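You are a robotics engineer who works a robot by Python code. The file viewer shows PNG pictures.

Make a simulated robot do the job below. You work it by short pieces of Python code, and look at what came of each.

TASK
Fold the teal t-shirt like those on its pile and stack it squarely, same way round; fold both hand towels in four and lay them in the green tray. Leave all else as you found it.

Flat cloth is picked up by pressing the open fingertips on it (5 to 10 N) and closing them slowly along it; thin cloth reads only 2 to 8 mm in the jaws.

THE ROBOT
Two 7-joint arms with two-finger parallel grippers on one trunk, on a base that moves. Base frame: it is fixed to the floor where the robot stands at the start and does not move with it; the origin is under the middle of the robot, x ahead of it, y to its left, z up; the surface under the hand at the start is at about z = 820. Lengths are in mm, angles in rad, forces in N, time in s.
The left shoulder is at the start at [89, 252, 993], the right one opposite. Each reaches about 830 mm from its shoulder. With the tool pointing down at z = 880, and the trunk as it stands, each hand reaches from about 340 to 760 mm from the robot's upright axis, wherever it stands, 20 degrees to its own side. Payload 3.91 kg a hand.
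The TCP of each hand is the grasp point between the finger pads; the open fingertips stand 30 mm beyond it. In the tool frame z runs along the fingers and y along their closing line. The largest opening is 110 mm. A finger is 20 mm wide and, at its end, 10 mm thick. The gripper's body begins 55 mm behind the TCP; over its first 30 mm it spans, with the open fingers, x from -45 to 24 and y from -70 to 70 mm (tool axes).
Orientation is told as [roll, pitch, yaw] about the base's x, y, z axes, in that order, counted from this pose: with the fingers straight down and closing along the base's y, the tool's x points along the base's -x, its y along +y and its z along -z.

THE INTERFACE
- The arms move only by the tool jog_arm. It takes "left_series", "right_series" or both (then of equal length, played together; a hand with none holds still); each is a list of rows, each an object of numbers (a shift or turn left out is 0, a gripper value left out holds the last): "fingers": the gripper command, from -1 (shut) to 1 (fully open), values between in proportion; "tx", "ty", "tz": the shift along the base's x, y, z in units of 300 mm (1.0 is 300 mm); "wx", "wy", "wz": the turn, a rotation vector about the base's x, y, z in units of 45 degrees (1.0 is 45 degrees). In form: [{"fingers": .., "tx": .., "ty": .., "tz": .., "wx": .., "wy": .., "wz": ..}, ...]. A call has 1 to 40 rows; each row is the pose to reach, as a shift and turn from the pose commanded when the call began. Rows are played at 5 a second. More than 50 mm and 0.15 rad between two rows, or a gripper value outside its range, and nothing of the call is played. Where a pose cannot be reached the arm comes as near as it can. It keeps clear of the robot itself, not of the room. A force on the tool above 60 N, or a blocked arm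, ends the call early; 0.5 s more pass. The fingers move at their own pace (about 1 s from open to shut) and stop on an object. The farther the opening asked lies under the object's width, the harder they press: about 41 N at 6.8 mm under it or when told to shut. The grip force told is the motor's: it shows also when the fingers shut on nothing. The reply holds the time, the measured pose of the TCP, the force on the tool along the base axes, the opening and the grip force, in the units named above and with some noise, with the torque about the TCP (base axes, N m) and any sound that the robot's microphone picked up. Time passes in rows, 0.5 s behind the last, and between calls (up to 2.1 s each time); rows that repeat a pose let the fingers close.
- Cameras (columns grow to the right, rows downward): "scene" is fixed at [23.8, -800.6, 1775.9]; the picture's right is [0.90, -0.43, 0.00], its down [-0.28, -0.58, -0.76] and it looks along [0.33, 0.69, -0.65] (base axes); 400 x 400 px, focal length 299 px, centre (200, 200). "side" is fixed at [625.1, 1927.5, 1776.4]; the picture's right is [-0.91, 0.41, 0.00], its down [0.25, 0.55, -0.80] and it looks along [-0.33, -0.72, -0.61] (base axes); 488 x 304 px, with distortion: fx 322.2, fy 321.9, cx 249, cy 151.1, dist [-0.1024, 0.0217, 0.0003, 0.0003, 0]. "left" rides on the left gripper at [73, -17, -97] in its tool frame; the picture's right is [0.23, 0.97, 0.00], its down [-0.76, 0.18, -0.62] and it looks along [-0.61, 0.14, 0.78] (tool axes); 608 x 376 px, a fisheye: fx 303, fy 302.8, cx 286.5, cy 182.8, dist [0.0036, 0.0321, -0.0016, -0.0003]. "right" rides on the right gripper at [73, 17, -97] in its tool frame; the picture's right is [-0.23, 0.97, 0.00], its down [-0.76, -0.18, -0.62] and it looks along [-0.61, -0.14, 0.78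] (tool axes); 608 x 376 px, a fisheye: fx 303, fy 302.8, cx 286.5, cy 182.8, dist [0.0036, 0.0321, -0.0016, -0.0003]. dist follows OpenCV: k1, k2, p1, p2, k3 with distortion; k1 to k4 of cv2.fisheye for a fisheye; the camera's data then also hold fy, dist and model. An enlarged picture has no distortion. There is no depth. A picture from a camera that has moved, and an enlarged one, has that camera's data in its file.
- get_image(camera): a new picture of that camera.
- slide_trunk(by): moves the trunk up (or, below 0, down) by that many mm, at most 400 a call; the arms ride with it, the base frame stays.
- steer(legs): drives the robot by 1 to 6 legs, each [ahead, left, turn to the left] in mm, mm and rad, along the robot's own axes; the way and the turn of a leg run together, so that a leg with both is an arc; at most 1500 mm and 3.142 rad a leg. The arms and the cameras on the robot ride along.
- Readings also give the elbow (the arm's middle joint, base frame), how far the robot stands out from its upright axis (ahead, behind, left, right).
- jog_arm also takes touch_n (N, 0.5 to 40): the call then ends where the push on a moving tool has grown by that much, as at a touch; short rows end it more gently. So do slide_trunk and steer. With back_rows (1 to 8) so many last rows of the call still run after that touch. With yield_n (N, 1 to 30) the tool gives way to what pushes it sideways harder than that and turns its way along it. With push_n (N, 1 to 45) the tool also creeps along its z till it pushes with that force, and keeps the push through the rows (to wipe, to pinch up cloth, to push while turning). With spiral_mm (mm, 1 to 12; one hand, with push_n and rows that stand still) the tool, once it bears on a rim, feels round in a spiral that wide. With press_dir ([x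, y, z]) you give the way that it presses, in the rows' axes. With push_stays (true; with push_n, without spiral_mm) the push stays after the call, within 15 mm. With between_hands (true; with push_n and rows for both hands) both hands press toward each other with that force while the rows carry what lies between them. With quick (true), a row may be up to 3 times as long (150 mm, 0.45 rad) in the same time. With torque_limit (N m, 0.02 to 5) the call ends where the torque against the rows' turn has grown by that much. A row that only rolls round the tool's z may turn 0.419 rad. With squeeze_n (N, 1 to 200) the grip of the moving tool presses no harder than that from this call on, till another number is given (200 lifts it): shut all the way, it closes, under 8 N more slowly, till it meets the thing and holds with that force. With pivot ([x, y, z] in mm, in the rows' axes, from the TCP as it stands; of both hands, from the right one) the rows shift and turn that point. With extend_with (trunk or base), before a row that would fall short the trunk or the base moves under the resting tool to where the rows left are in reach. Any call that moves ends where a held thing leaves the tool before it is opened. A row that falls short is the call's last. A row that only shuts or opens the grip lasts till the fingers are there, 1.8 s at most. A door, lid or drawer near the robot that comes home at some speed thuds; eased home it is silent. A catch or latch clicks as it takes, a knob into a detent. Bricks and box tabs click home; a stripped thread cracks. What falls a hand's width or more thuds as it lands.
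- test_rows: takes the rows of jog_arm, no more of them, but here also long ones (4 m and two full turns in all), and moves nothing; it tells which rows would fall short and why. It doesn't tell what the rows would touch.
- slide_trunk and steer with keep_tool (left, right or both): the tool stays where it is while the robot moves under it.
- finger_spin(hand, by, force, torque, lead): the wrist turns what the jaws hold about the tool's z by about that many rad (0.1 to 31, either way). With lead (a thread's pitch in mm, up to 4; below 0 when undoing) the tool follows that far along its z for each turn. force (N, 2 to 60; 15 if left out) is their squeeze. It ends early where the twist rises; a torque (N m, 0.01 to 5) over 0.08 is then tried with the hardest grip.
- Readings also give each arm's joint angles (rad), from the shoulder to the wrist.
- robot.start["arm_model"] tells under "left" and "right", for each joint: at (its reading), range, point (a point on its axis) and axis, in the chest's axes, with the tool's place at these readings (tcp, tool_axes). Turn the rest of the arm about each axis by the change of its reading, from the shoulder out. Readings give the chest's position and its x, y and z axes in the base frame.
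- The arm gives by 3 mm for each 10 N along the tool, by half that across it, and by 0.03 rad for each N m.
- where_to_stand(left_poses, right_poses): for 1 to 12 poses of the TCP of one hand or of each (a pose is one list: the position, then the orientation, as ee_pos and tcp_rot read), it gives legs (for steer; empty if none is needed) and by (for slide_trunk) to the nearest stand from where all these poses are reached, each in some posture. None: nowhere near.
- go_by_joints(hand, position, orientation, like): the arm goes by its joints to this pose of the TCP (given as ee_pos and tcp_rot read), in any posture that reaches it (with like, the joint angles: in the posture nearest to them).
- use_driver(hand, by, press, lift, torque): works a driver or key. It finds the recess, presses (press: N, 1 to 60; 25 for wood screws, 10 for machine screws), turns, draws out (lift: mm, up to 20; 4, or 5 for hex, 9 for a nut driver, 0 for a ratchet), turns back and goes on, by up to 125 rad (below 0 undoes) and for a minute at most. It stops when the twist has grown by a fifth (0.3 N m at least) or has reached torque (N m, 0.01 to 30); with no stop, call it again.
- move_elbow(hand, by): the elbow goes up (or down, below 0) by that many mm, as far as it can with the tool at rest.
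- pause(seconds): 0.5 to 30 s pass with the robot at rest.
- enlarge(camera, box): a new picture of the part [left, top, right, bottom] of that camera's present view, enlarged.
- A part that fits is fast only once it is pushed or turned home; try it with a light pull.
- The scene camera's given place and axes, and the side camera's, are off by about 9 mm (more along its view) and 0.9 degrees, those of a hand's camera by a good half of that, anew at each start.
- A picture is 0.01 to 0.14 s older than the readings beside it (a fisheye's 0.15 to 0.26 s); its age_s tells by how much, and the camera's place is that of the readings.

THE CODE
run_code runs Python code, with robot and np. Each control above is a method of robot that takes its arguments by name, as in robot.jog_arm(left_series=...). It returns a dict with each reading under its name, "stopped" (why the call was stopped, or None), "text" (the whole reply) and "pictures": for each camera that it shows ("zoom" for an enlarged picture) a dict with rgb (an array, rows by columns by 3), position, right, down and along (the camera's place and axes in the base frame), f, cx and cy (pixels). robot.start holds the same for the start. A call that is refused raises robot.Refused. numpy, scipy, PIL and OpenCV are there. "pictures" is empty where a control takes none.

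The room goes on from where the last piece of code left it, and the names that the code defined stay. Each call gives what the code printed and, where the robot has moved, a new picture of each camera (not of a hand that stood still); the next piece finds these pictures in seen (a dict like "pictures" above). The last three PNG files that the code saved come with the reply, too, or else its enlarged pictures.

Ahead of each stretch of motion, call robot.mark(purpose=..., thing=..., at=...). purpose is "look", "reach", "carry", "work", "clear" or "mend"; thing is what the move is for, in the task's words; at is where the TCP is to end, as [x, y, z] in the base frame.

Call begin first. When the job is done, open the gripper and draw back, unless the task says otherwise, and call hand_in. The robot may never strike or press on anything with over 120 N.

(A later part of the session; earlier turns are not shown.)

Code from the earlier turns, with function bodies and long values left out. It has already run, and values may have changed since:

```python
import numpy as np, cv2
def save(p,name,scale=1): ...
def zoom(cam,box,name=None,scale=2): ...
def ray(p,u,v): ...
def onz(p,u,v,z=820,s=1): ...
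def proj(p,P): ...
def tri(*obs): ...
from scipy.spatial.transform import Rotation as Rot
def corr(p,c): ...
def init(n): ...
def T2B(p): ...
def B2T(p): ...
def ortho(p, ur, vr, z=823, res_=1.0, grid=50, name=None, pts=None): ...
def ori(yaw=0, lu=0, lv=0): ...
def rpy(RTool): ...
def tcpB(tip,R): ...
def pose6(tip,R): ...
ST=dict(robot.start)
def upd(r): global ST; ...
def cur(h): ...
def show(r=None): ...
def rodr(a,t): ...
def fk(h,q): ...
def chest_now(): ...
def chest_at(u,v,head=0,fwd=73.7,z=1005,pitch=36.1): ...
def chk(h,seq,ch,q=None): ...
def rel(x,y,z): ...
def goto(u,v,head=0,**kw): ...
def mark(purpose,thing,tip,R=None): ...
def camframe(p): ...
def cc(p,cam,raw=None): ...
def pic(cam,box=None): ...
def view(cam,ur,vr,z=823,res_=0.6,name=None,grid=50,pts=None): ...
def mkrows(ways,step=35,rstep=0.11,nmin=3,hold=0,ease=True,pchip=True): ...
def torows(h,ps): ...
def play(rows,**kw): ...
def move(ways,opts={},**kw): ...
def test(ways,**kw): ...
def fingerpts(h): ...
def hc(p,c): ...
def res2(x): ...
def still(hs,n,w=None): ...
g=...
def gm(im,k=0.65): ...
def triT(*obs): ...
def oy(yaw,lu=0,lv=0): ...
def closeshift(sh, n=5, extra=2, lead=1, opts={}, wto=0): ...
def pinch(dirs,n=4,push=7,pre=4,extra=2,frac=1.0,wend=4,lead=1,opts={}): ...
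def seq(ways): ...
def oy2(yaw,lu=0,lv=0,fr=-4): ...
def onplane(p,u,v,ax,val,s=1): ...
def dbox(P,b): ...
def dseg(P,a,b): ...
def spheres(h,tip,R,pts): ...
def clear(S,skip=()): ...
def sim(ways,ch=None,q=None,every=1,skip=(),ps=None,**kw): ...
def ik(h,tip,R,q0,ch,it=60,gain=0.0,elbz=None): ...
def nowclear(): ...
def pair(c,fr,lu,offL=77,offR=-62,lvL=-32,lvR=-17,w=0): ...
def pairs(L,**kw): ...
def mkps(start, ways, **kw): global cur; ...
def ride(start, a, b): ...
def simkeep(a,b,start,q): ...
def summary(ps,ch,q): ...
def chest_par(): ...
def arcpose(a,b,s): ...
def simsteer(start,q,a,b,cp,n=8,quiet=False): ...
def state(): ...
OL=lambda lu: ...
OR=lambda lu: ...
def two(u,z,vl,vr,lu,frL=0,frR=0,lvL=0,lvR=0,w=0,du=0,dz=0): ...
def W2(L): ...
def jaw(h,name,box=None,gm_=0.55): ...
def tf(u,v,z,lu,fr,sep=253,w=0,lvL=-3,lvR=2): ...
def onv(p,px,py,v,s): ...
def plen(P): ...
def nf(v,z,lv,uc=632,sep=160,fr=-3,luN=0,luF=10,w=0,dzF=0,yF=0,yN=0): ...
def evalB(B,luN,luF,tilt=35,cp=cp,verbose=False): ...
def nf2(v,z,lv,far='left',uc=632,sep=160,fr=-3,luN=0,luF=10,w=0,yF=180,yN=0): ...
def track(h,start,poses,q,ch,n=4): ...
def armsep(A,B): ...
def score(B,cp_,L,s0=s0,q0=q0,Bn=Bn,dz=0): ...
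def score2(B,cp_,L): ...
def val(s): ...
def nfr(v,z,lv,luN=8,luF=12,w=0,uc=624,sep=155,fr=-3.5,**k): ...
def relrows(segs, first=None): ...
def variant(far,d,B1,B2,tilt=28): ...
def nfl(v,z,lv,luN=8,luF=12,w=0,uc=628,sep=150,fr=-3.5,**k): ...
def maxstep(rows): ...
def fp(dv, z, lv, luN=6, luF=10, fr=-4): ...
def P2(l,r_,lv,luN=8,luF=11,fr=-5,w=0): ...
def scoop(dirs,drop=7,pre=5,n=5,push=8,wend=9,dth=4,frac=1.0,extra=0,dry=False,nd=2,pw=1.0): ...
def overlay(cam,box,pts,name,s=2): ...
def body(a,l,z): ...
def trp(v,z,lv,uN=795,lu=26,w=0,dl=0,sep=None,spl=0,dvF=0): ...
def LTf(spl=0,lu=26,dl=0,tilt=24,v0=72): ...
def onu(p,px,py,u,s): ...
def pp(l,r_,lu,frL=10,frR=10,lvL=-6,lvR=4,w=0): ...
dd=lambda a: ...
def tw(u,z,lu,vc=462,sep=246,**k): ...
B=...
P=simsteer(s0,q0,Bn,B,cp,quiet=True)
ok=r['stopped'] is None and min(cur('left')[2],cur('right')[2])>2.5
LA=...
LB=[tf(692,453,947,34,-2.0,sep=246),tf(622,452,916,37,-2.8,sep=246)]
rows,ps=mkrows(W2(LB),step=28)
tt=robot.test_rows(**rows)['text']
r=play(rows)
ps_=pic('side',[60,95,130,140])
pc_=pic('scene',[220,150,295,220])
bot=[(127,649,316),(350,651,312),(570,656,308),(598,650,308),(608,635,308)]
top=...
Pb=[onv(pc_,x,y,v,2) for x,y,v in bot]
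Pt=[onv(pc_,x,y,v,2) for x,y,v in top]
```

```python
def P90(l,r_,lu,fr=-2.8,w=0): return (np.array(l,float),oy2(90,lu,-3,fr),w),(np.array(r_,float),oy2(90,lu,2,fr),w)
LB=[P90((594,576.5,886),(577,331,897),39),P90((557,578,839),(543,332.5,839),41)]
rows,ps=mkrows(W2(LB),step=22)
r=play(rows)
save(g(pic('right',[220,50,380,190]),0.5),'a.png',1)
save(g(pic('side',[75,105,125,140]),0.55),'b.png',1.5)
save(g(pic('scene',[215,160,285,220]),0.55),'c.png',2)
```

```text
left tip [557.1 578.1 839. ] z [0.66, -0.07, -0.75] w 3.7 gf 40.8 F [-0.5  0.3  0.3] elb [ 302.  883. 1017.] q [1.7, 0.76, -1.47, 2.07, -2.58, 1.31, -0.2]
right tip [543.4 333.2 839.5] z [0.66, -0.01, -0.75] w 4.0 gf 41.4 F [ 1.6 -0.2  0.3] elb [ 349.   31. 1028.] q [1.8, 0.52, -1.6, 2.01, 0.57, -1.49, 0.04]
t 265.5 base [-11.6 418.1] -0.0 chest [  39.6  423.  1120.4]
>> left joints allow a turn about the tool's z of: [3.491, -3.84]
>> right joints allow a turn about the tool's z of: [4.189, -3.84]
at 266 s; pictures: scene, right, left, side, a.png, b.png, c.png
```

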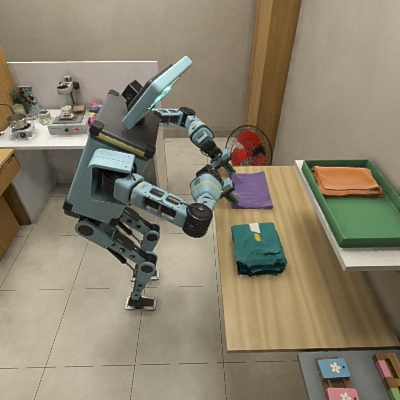

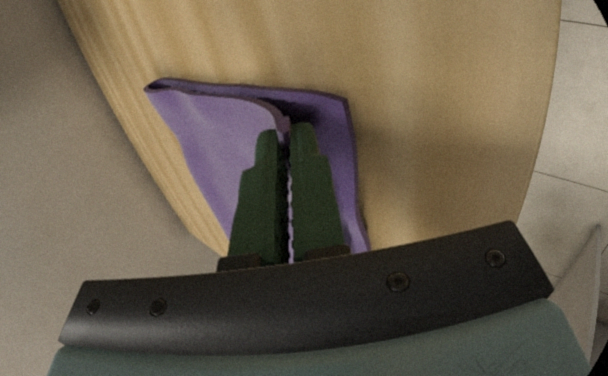

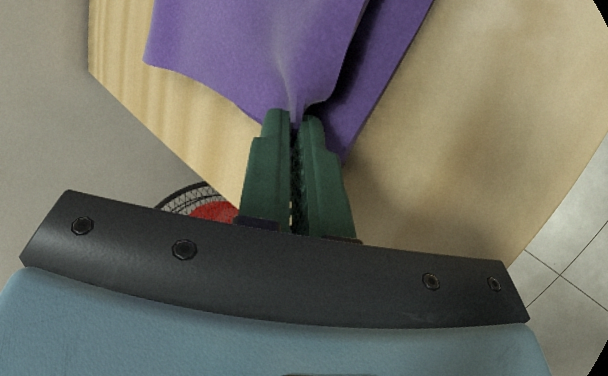

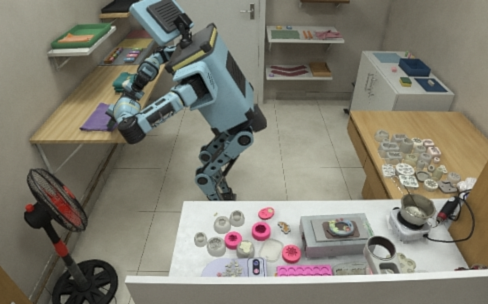

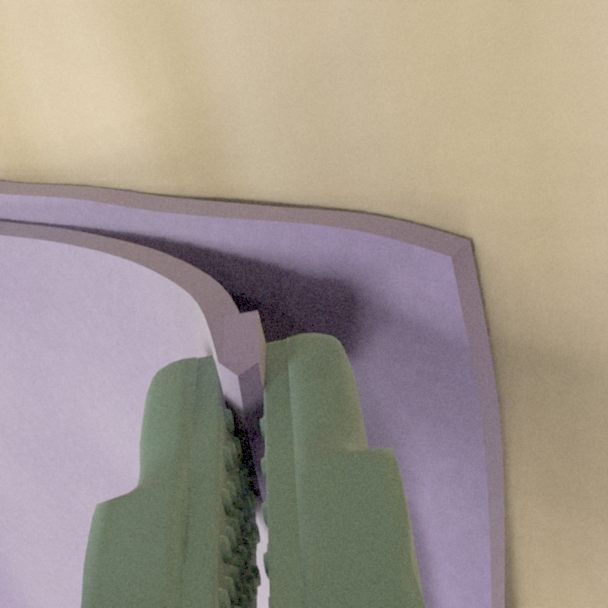

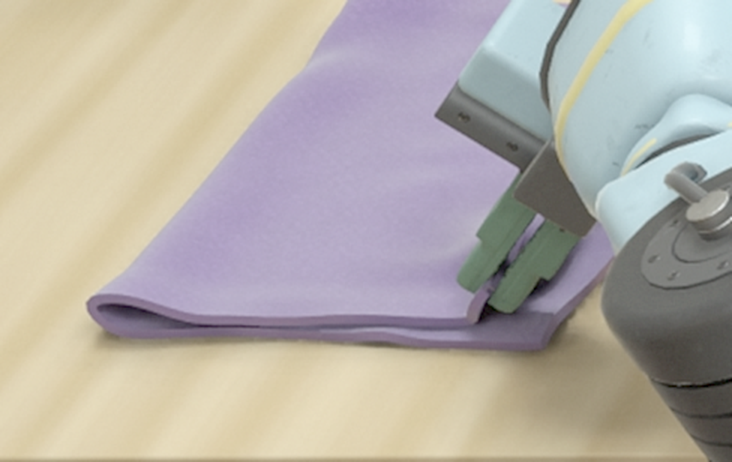

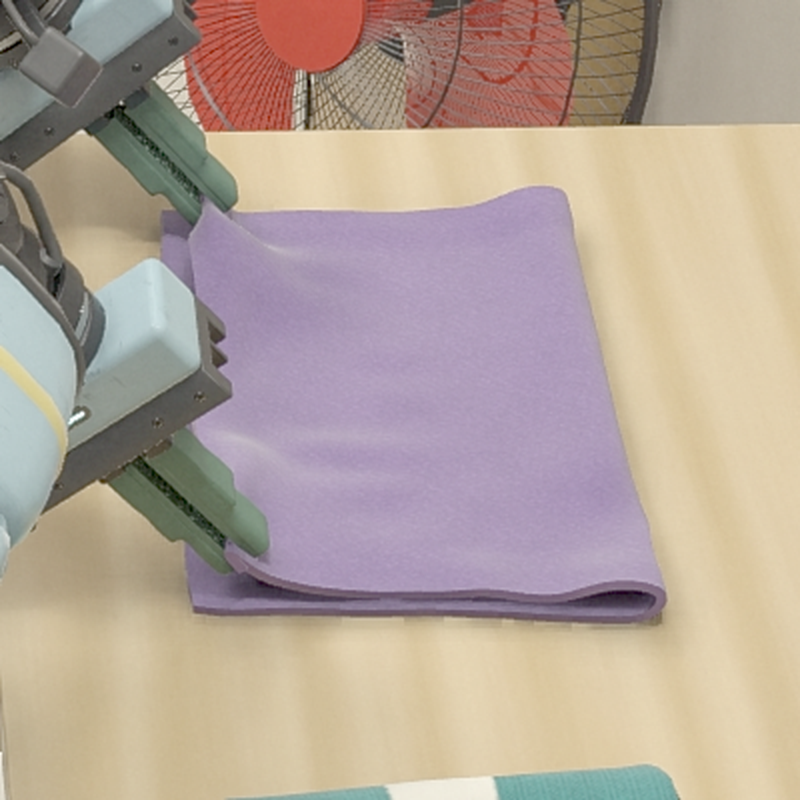

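```python
Bn,cp=chest_par(); q0={h:np.array(ST[h+'_joint angles']) for h in ('left','right')}
Bg=(166,504,-8)
pre=nfl(573,925,-5,w=44,luN=5,luF=10,sep=156,uc=625,fr=-3)
preN=ride({'left':pre[0],'right':pre[1]},Bg,Bn)
print({h:preN[h][0].round() for h in preN})
ways={}
for h in('left','right'):
    t,R,w=cur(h); zt=R[:,2]
    mid=(t-zt*70+[0,0,25])
    ways[h]=[(t+[0,0,3],R,14),(t+[-2,0,8],R,26),(t-zt*35+[-4,0,8],R,30),(mid*0.6+preN[h][0]*0.4+[0,0,10],Rot.from_rotvec(0.35*Rot.from_matrix(preN[h][1]@R.T).as_rotvec()).as_matrix()@R,36),preN[h]]
first={h:[ways[h][0],ways[h][1],(ways[h][1][0]+[-2,0,2],ways[h][1][1],28)] for h in ways}
st={h:first[h][-1] for h in first}
for rs in (0.115,0.105,0.095):
    ps=mkps(st,{h:ways[h][2:] for h in ways},step=35,rstep=rs)
    allp={h:first[h]+[(p[0],p[1],max(p[2],28)) for p in ps[h]] for h in ps}
    rows=seq(allp)
    if maxstep(rows)[1]<0.148 and maxstep(rows)[0]<49: break
tt=robot.test_rows(**rows)['text']; print(tt,maxstep(rows))
q=summary(allp,chest_now(),q0); P=simsteer(preN,q,Bn,Bg,cp,quiet=True)
if 'every row' in tt:
    mark('clear','purple hand towel',preN['right'][0],preN['right'][1])
    r=play(rows)
    b=gm(view('scene',(480,800),(290,640),z=826,res_=0.5),0.6); save(b,'a.png')
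    save(g(pic('scene',[220,162,280,217]),0.55),'b.png',2)
```

```text
{'left': array([511., 556., 925.]), 'right': array([356., 543., 925.])}
every row is in reach (np.float64(24.5), 0.136)
   worst (97, 'cam-pile', 'right', 0) err 0 arms 2 {'left': [1.67, 0.52, -0.96, 1.87, -1.97, 1.9, 1.22], 'right': [1.97, -0.19, -1.38, 1.65, 1.4, -1.88, 1.7]}
   steer worst (35, 'elbow-fan', 'left', np.float64(0.875))
left tip [510.9 556.1 925. ] z [0.18, -0.07, -0.98] w 43.7 gf 0.0 F [-0.1  0.3 -0.1] elb [ 343.  836. 1047.] q [1.81, 0.59, -1.15, 1.87, -1.85, 1.76, 1.27]
right tip [355.5 541.8 924.3] z [0.09, -0.09, -0.99] w 42.2 gf 0.1 F [ 0.6 -0.3 -0.3] elb [ 378.  255. 1145.] q [2.18, -0.17, -1.56, 1.65, 1.6, -1.66, 1.72]
t 270.6 base [-11.6 418.1] -0.0 chest [  39.2  423.1 1121.1]
>> left joints allow a turn about the tool's z of: [4.189, -1.745]
>> right joints allow a turn about the tool's z of: [1.222, -4.712]
at 271 s; pictures: scene, right, left, side, a.png, b.png
```

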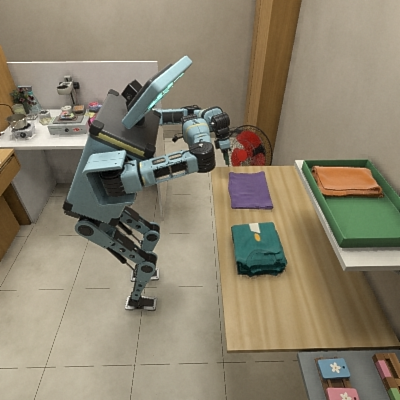

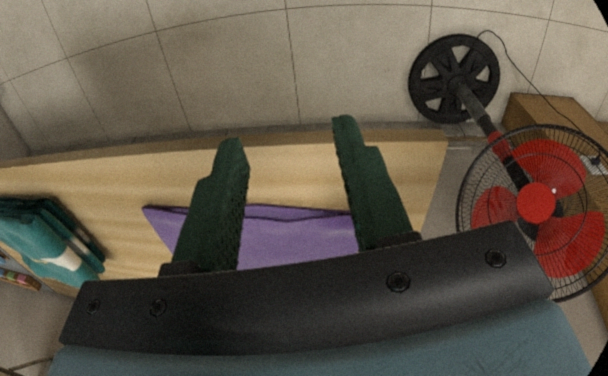

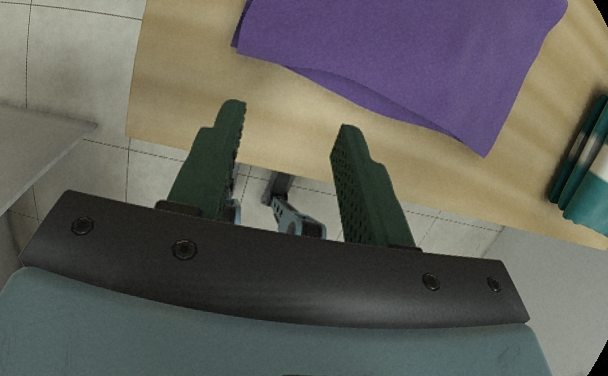

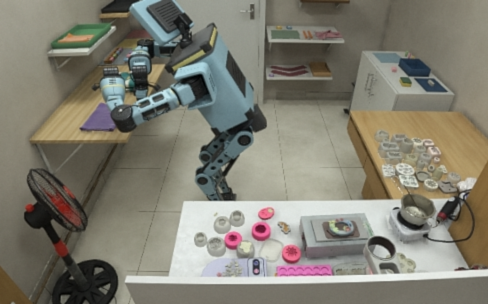

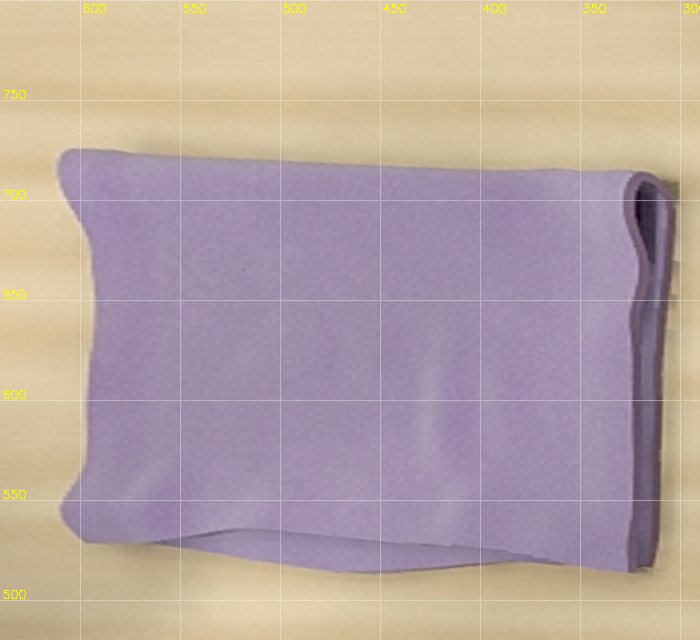

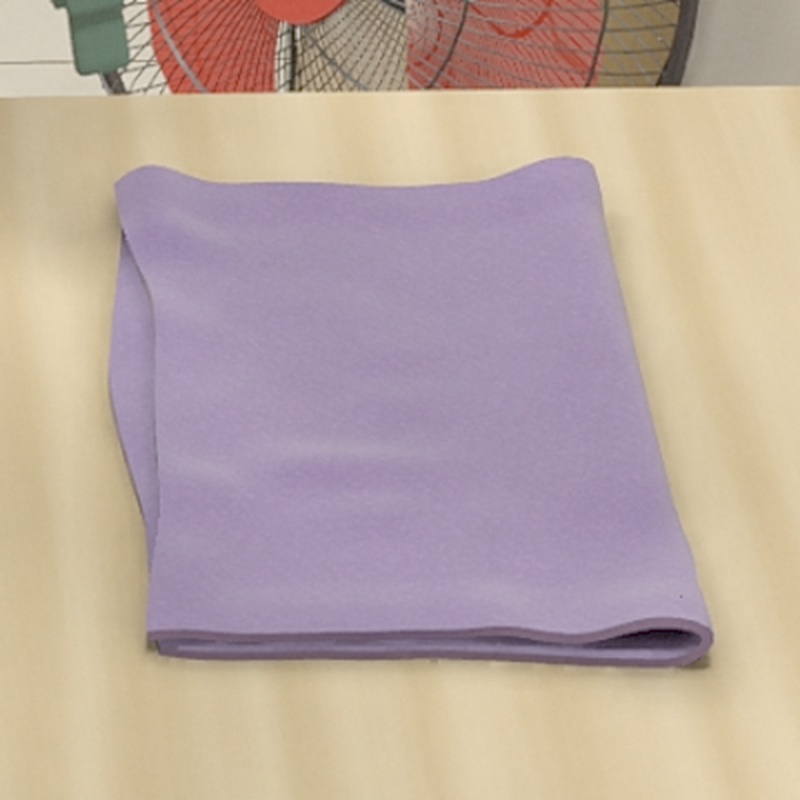

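```python
Bn,cp=chest_par(); s0={h:cur(h) for h in('left','right')}; q0={h:np.array(ST[h+'_joint angles']) for h in s0}
P=simsteer(s0,q0,Bn,Bg,cp,quiet=True)
mark('reach','purple hand towel',P['right'][0],P['right'][1])
r=goto(*Bg); show(r); print(r['stopped']); nowclear()
a=gm(view('left',(500,780),(500,680),z=826,res_=0.3,grid=20),0.55); save(a,'a.png')
b=gm(view('right',(500,780),(500,680),z=826,res_=0.3,grid=20),0.5); save(b,'b.png')
save(g(pic('side',[75,105,125,140]),0.55),'c.png',1.5)
```

```text
steer worst (75, 'elbow-fan', 'left', np.float64(1.0))
leg [171.32, 98.26, -0.14]
left tip [700.8 570.  924.3] z [0.17, -0.09, -0.98] w 43.7 gf 0.2 F [-0.1  0.6 -0.4] elb [ 572.  871. 1047.] q [1.81, 0.59, -1.15, 1.87, -1.85, 1.76, 1.28]
right tip [545.  577.1 924.2] z [0.08, -0.1, -0.99] w 42.2 gf 0.1 F [ 0.7 -0.4  0.1] elb [ 527.  289. 1145.] q [2.18, -0.17, -1.56, 1.65, 1.6, -1.66, 1.72]
t 272.6 base [163.8 509.2] -7.9 chest [ 215.5  502.7 1120.9]
None
left clearance 74 elbow-fan
right clearance 141 elbow-shelf
at 273 s; pictures: scene, right, left, side, a.png, b.png, c.png
```

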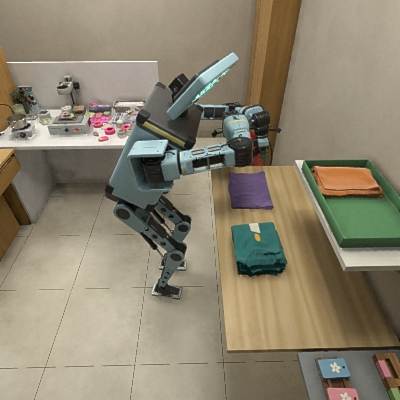

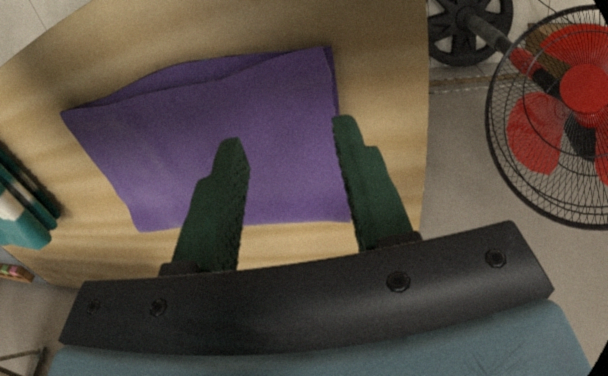

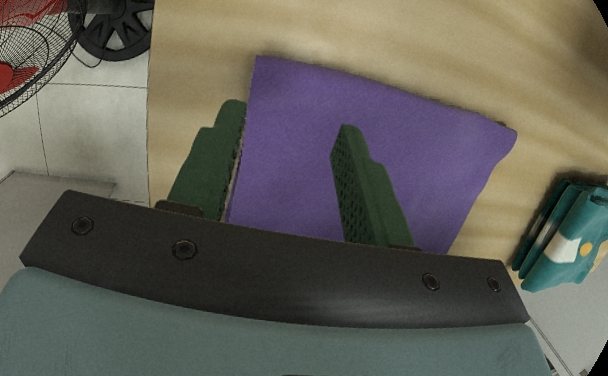

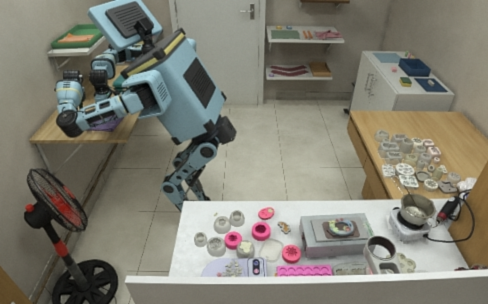

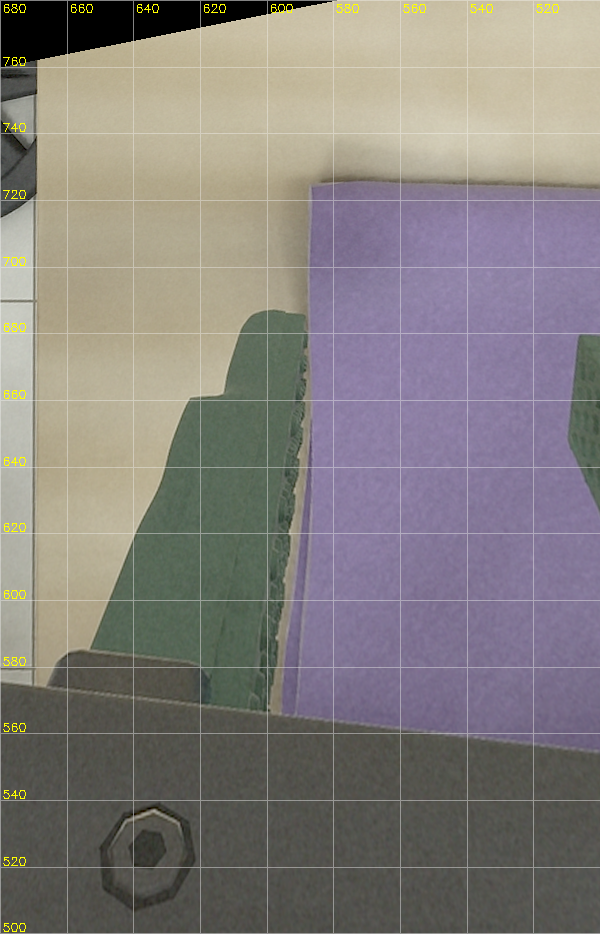

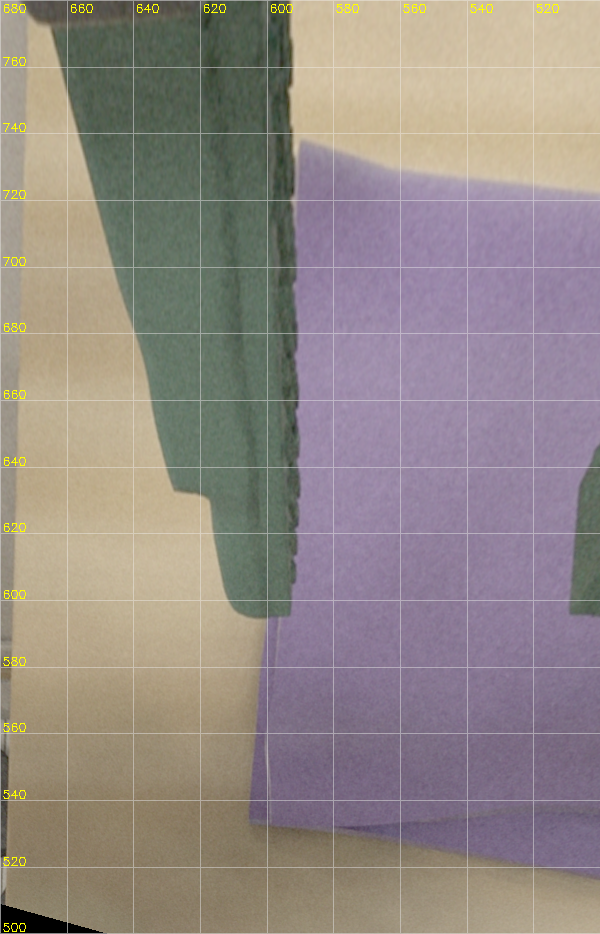

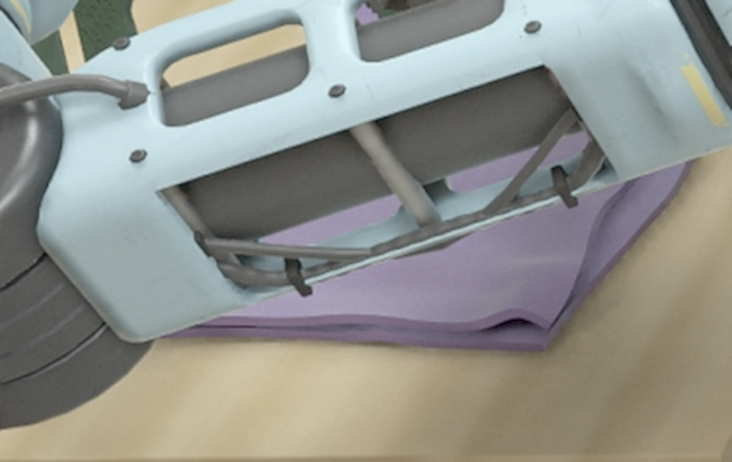

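```python
GL=(np.array([701,571,838.]),oy2(180,9,-8,-3),44); GR=(np.array([551,587,836.]),oy2(0,5,-8,-3),44)
rows,ps=mkrows({'left':[GL],'right':[GR]},step=30)
tt=robot.test_rows(**rows)['text']; print(tt); summary(ps,chest_now(),{h:np.array(ST[h+'_joint angles']) for h in ps})
if 'every row' in tt:
    mark('reach','purple hand towel',(550,570,824),GR[1])
    r=play(rows)
    save(g(pic('left',[180,0,420,200]),0.55),'a.png',1.2); save(g(pic('right',[180,0,420,200]),0.5),'b.png',1.2)
```

```text
every row is in reach
   worst (31, 'elbow-fan', 'left', 4) err 0 arms 6 {'left': [1.65, 0.63, -1.21, 1.86, -1.97, 1.58, 1.23], 'right': [2.05, -0.24, -1.73, 1.54, 1.49, -1.57, 1.7]}
left tip [701.2 570.9 838.4] z [0.15, -0.14, -0.98] w 43.7 gf 0.2 F [-0.2  0.2  0.1] elb [ 553.  884. 1003.] q [1.65, 0.63, -1.2, 1.86, -1.98, 1.58, 1.23]
right tip [551.6 586.5 835.9] z [0.08, -0.14, -0.99] w 42.2 gf 0.1 F [ 0.  -0.1  0.1] elb [ 526.  313. 1096.] q [2.04, -0.24, -1.72, 1.54, 1.47, -1.58, 1.69]
t 274.0 base [164.1 509.5] -7.9 chest [ 215.2  502.7 1121. ]
>> left joints allow a turn about the tool's z of: [4.189, -1.92]
>> right joints allow a turn about the tool's z of: [1.222, -4.538]
at 274 s; pictures: scene, right, left, side, a.png, b.png
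```

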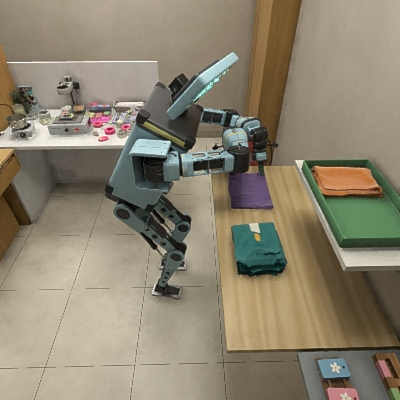

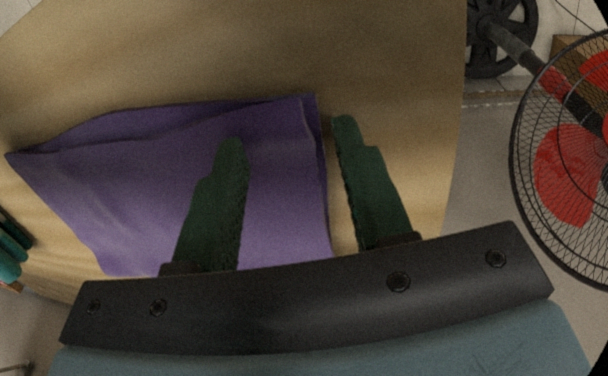

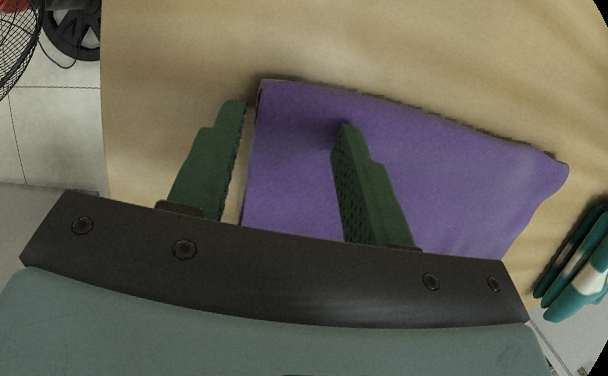

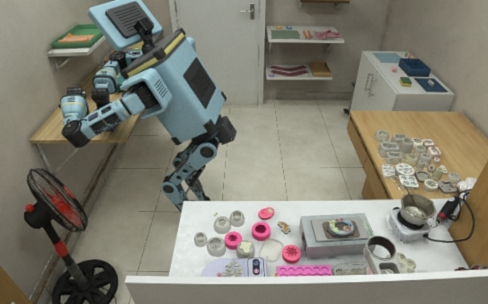

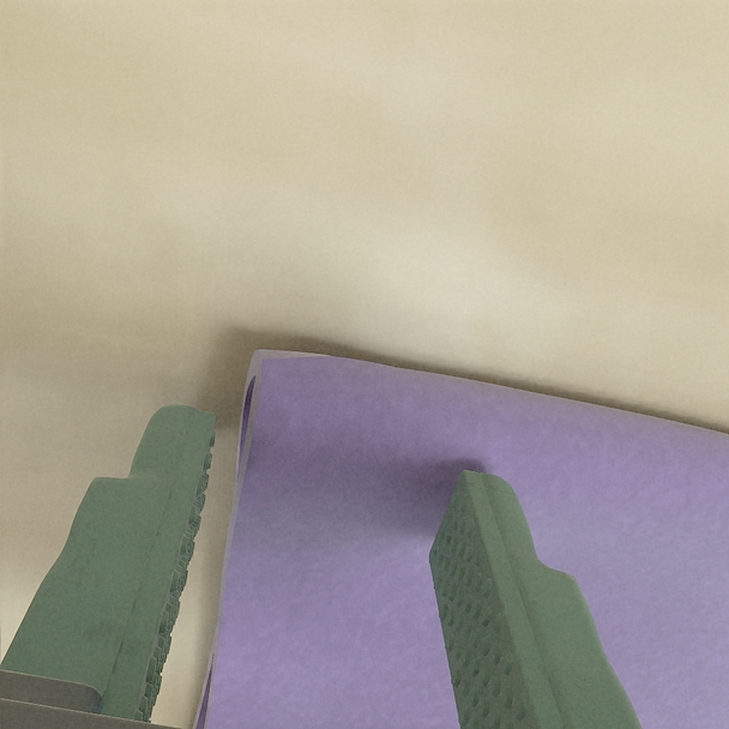

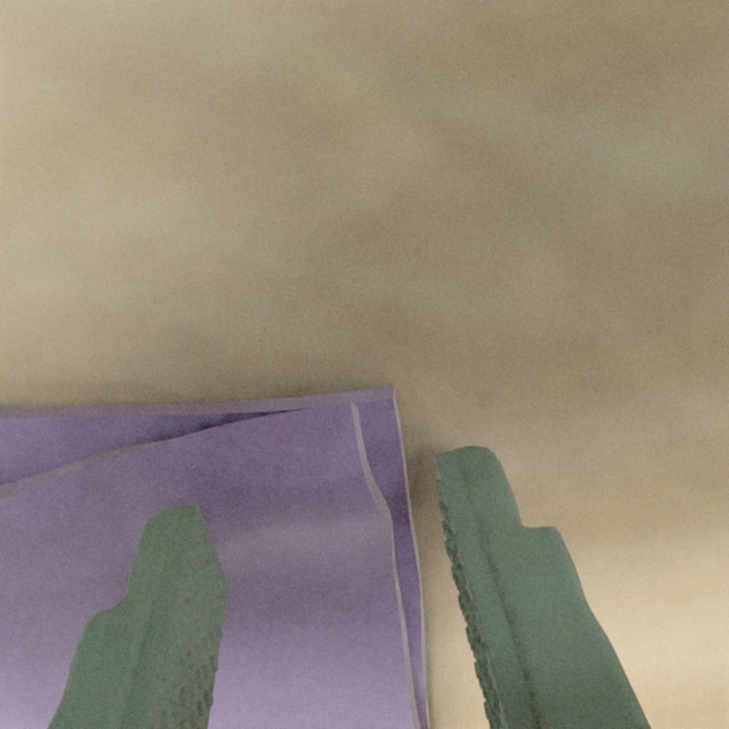

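```python
dv=np.array([np.sin(np.radians(-3)),-np.cos(np.radians(-3)),0])
r=scoop({'left':dv,'right':dv},drop=9,pre=5)
save(g(pic('left',[200,30,400,230]),0.55),'a.png',1.2); save(g(pic('right',[200,30,400,230]),0.5),'b.png',1.2); save(g(pic('scene',[220,152,285,217]),0.55),'c.png',2)
```

```text
left tip [699.9 553.8 824. ] z [0.15, -0.22, -0.96] w 9.6 gf 40.7 F [-0.8  3.   8.1] elb [549. 882. 990.] q [1.6, 0.62, -1.19, 1.85, -2.0, 1.5, 1.22]
right tip [549.8 571.  822. ] z [0.08, -0.21, -0.97] w 8.4 gf 32.5 F [1.4 1.7 6.7] elb [ 526.  313. 1090.] q [2.03, -0.24, -1.75, 1.54, 1.46, -1.61, 1.69]
t 276.6 base [164.1 509.5] -7.9 chest [ 214.7  502.8 1121. ]
>> left joints allow a turn about the tool's z of: [4.363, -1.92]
>> right joints allow a turn about the tool's z of: [1.396, -4.538]
at 277 s; pictures: scene, right, left, side, a.png, b.png, c.png
```

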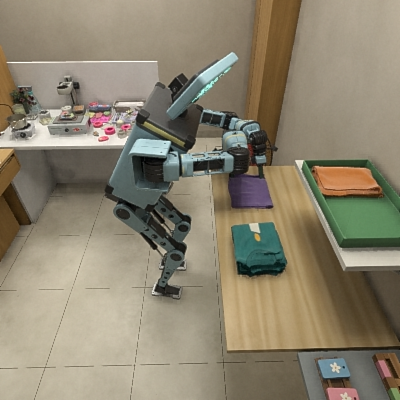

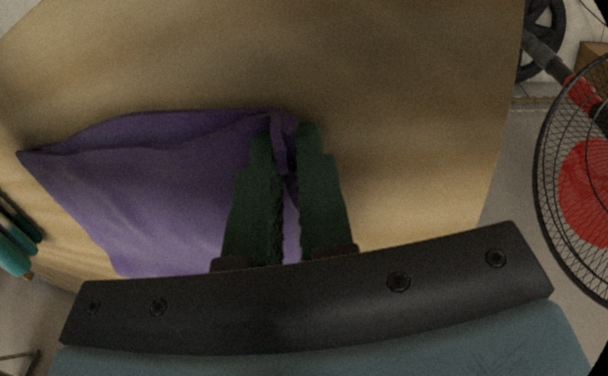

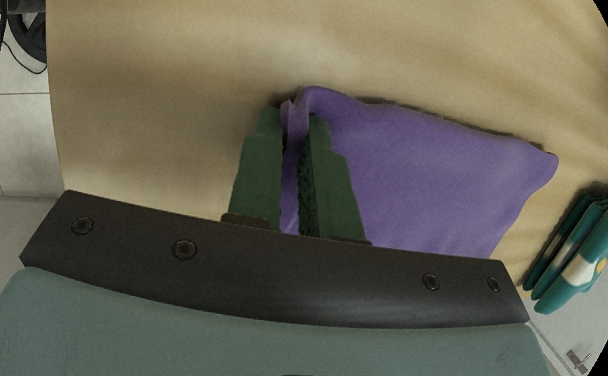

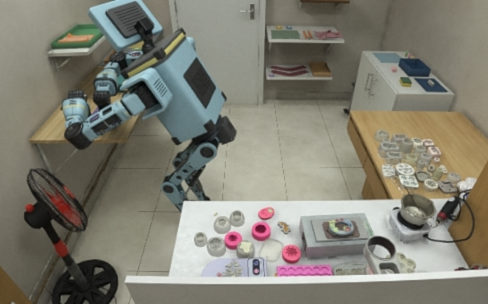

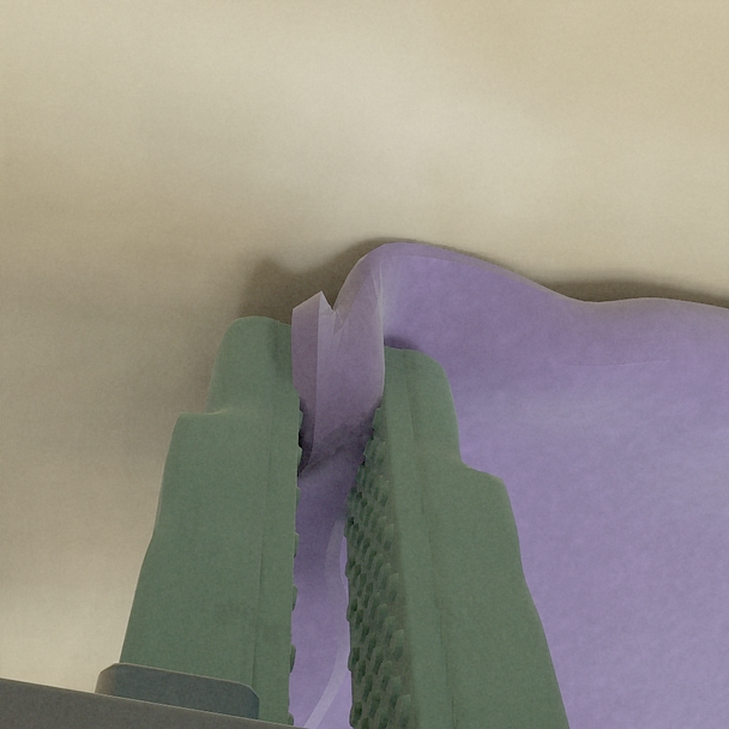

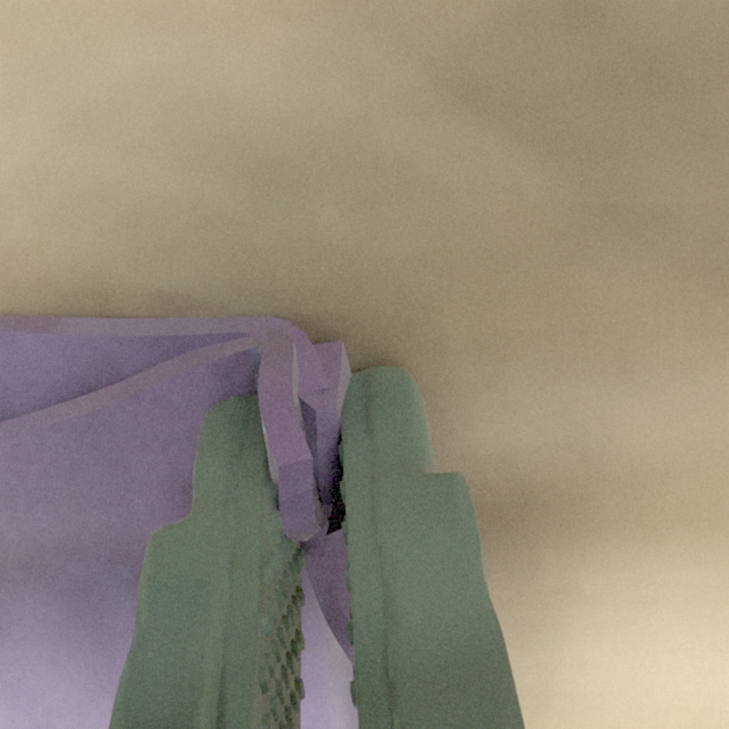

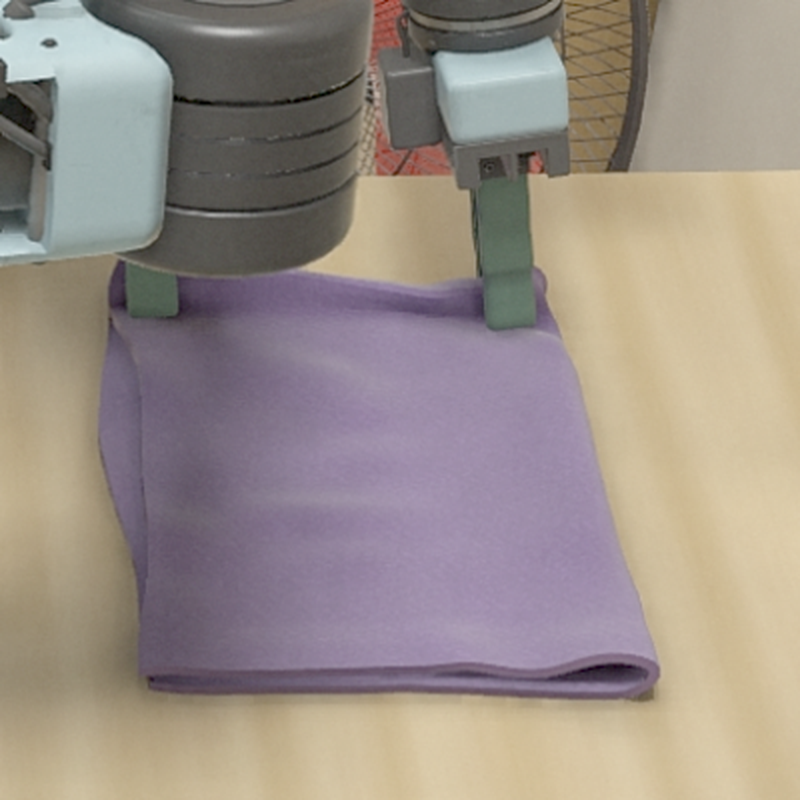

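```python
LB=[P2((699,536,856),(549.5,553,857),-6,5,9,-3),P2((697,494,893),(548,511,902),6,5,9,-3)]
rows,ps=mkrows(W2(LB),step=22)
tt=robot.test_rows(**rows)['text']; print(tt)
if 'every row' in tt:
    mark('work','purple hand towel',(541,358,848),LB[-1][1][1])
    r=play(rows)
    save(g(pic('side',[70,95,130,140]),0.55),'c.png',1.5); save(g(pic('left'),0.55),'a.png',1.2); save(g(pic('right'),0.5),'b.png',1.2)
```

```text
every row is in reach
left tip [696.5 493.8 888.9] z [0.16, 0.09, -0.98] w 8.1 gf 36.3 F [-0.6  0.4 -0.2] elb [ 598.  773. 1069.] q [1.93, 0.3, -1.4, 1.64, -1.88, 1.78, 1.38]
right tip [548.7 509.3 899.6] z [0.09, 0.09, -0.99] w 7.8 gf 29.7 F [ 1.  -0.  -0.4] elb [ 525.  180. 1114.] q [2.08, 0.16, -1.56, 1.96, 1.49, -1.5, 1.71]
t 278.5 base [164.1 509.5] -7.9 chest [ 215.3  502.6 1120.5]
>> left joints allow a turn about the tool's z of: [4.363, -1.745]
>> right joints allow a turn about the tool's z of: [1.222, -3.665]
at 278 s; pictures: scene, right, left, side, c.png, a.png, b.png
```

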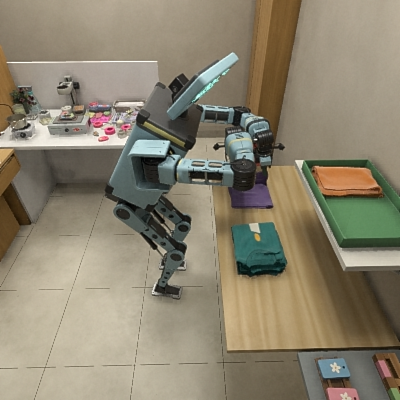

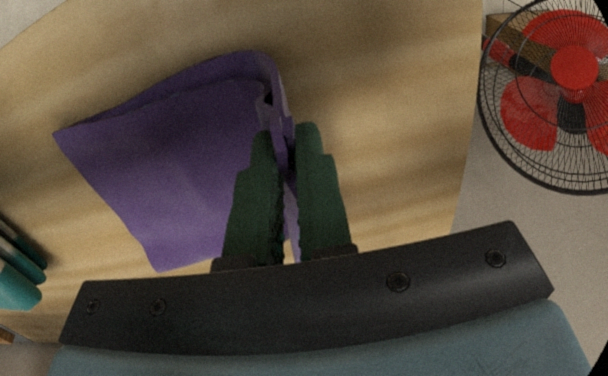

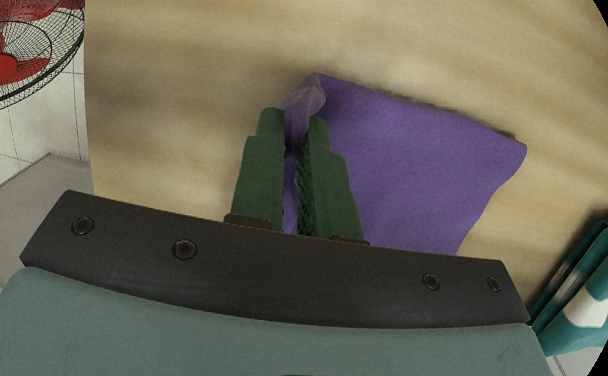

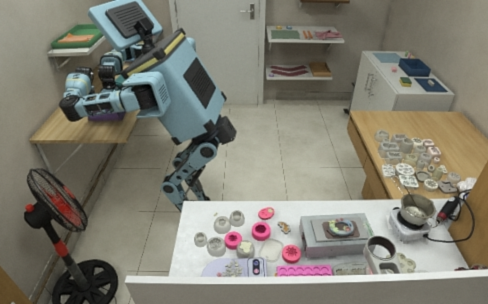

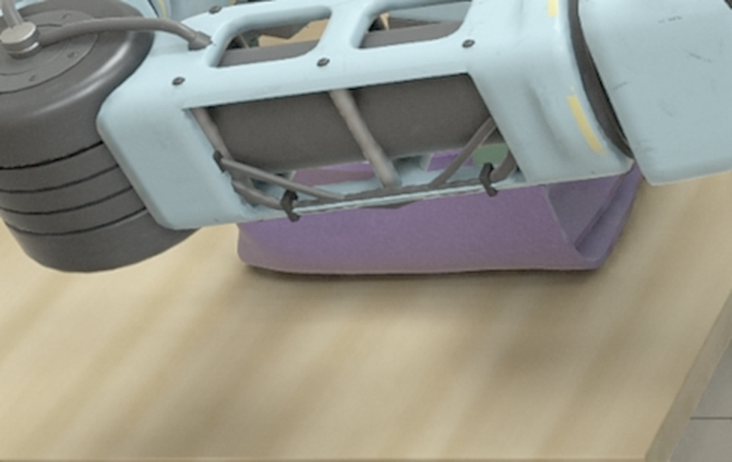

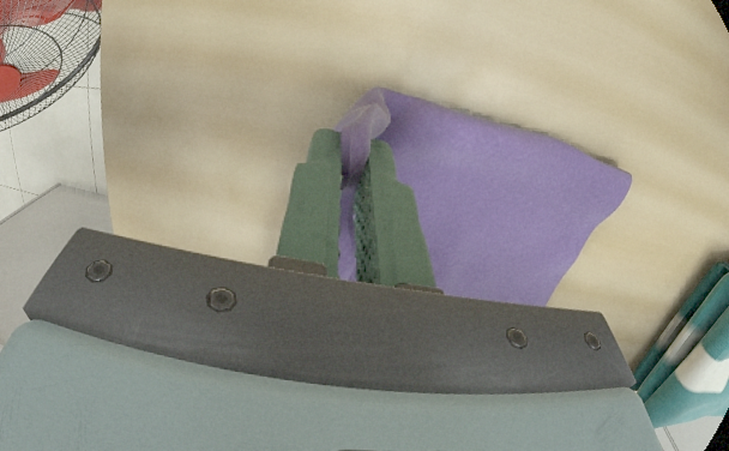

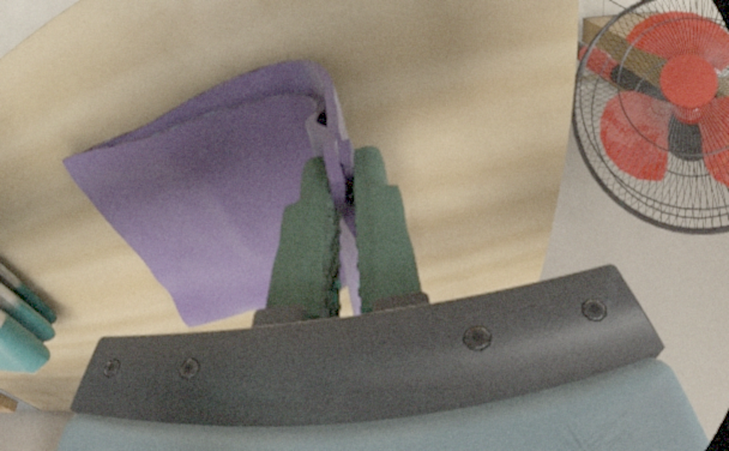

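```python
Bn,cp=chest_par(); s0={h:cur(h) for h in('left','right')}; q0={h:np.array(ST[h+'_joint angles']) for h in s0}
B2=(Bn[0]-4,Bn[1]-90,Bn[2])
P=simsteer(s0,q0,Bn,B2,cp,quiet=True)
r=goto(*B2); show(r); print(r['stopped']); nowclear()
a=gm(view('left',(500,760),(280,520),z=828,res_=0.35,grid=20),0.55); save(a,'a.png')
b=gm(view('right',(490,750),(280,520),z=828,res_=0.35,grid=20),0.5); save(b,'b.png')
save(g(pic('side',[70,90,130,135]),0.55),'c.png',1.5)
```

```text
steer worst (107, 'fore-shelf', 'left', np.float64(1.0))
leg [8.45, -89.69, -0.0]
left tip [692.3 403.  888.7] z [0.16, 0.09, -0.98] w 8.1 gf 36.7 F [-0.6  0.4 -0.1] elb [ 595.  683. 1068.] q [1.93, 0.3, -1.4, 1.64, -1.88, 1.78, 1.38]
right tip [544.2 419.2 899.3] z [0.09, 0.1, -0.99] w 7.8 gf 29.7 F [ 1.2 -0.7  0.1] elb [ 519.   90. 1113.] q [2.08, 0.17, -1.56, 1.96, 1.48, -1.49, 1.71]
t 280.3 base [161.1 419.8] -7.9 chest [ 211.1  413.  1120.7]
None
left clearance 108 fore-shelf
right clearance 144 elbow-shelf
at 280 s; pictures: scene, right, left, side, a.png, b.png, c.png
```

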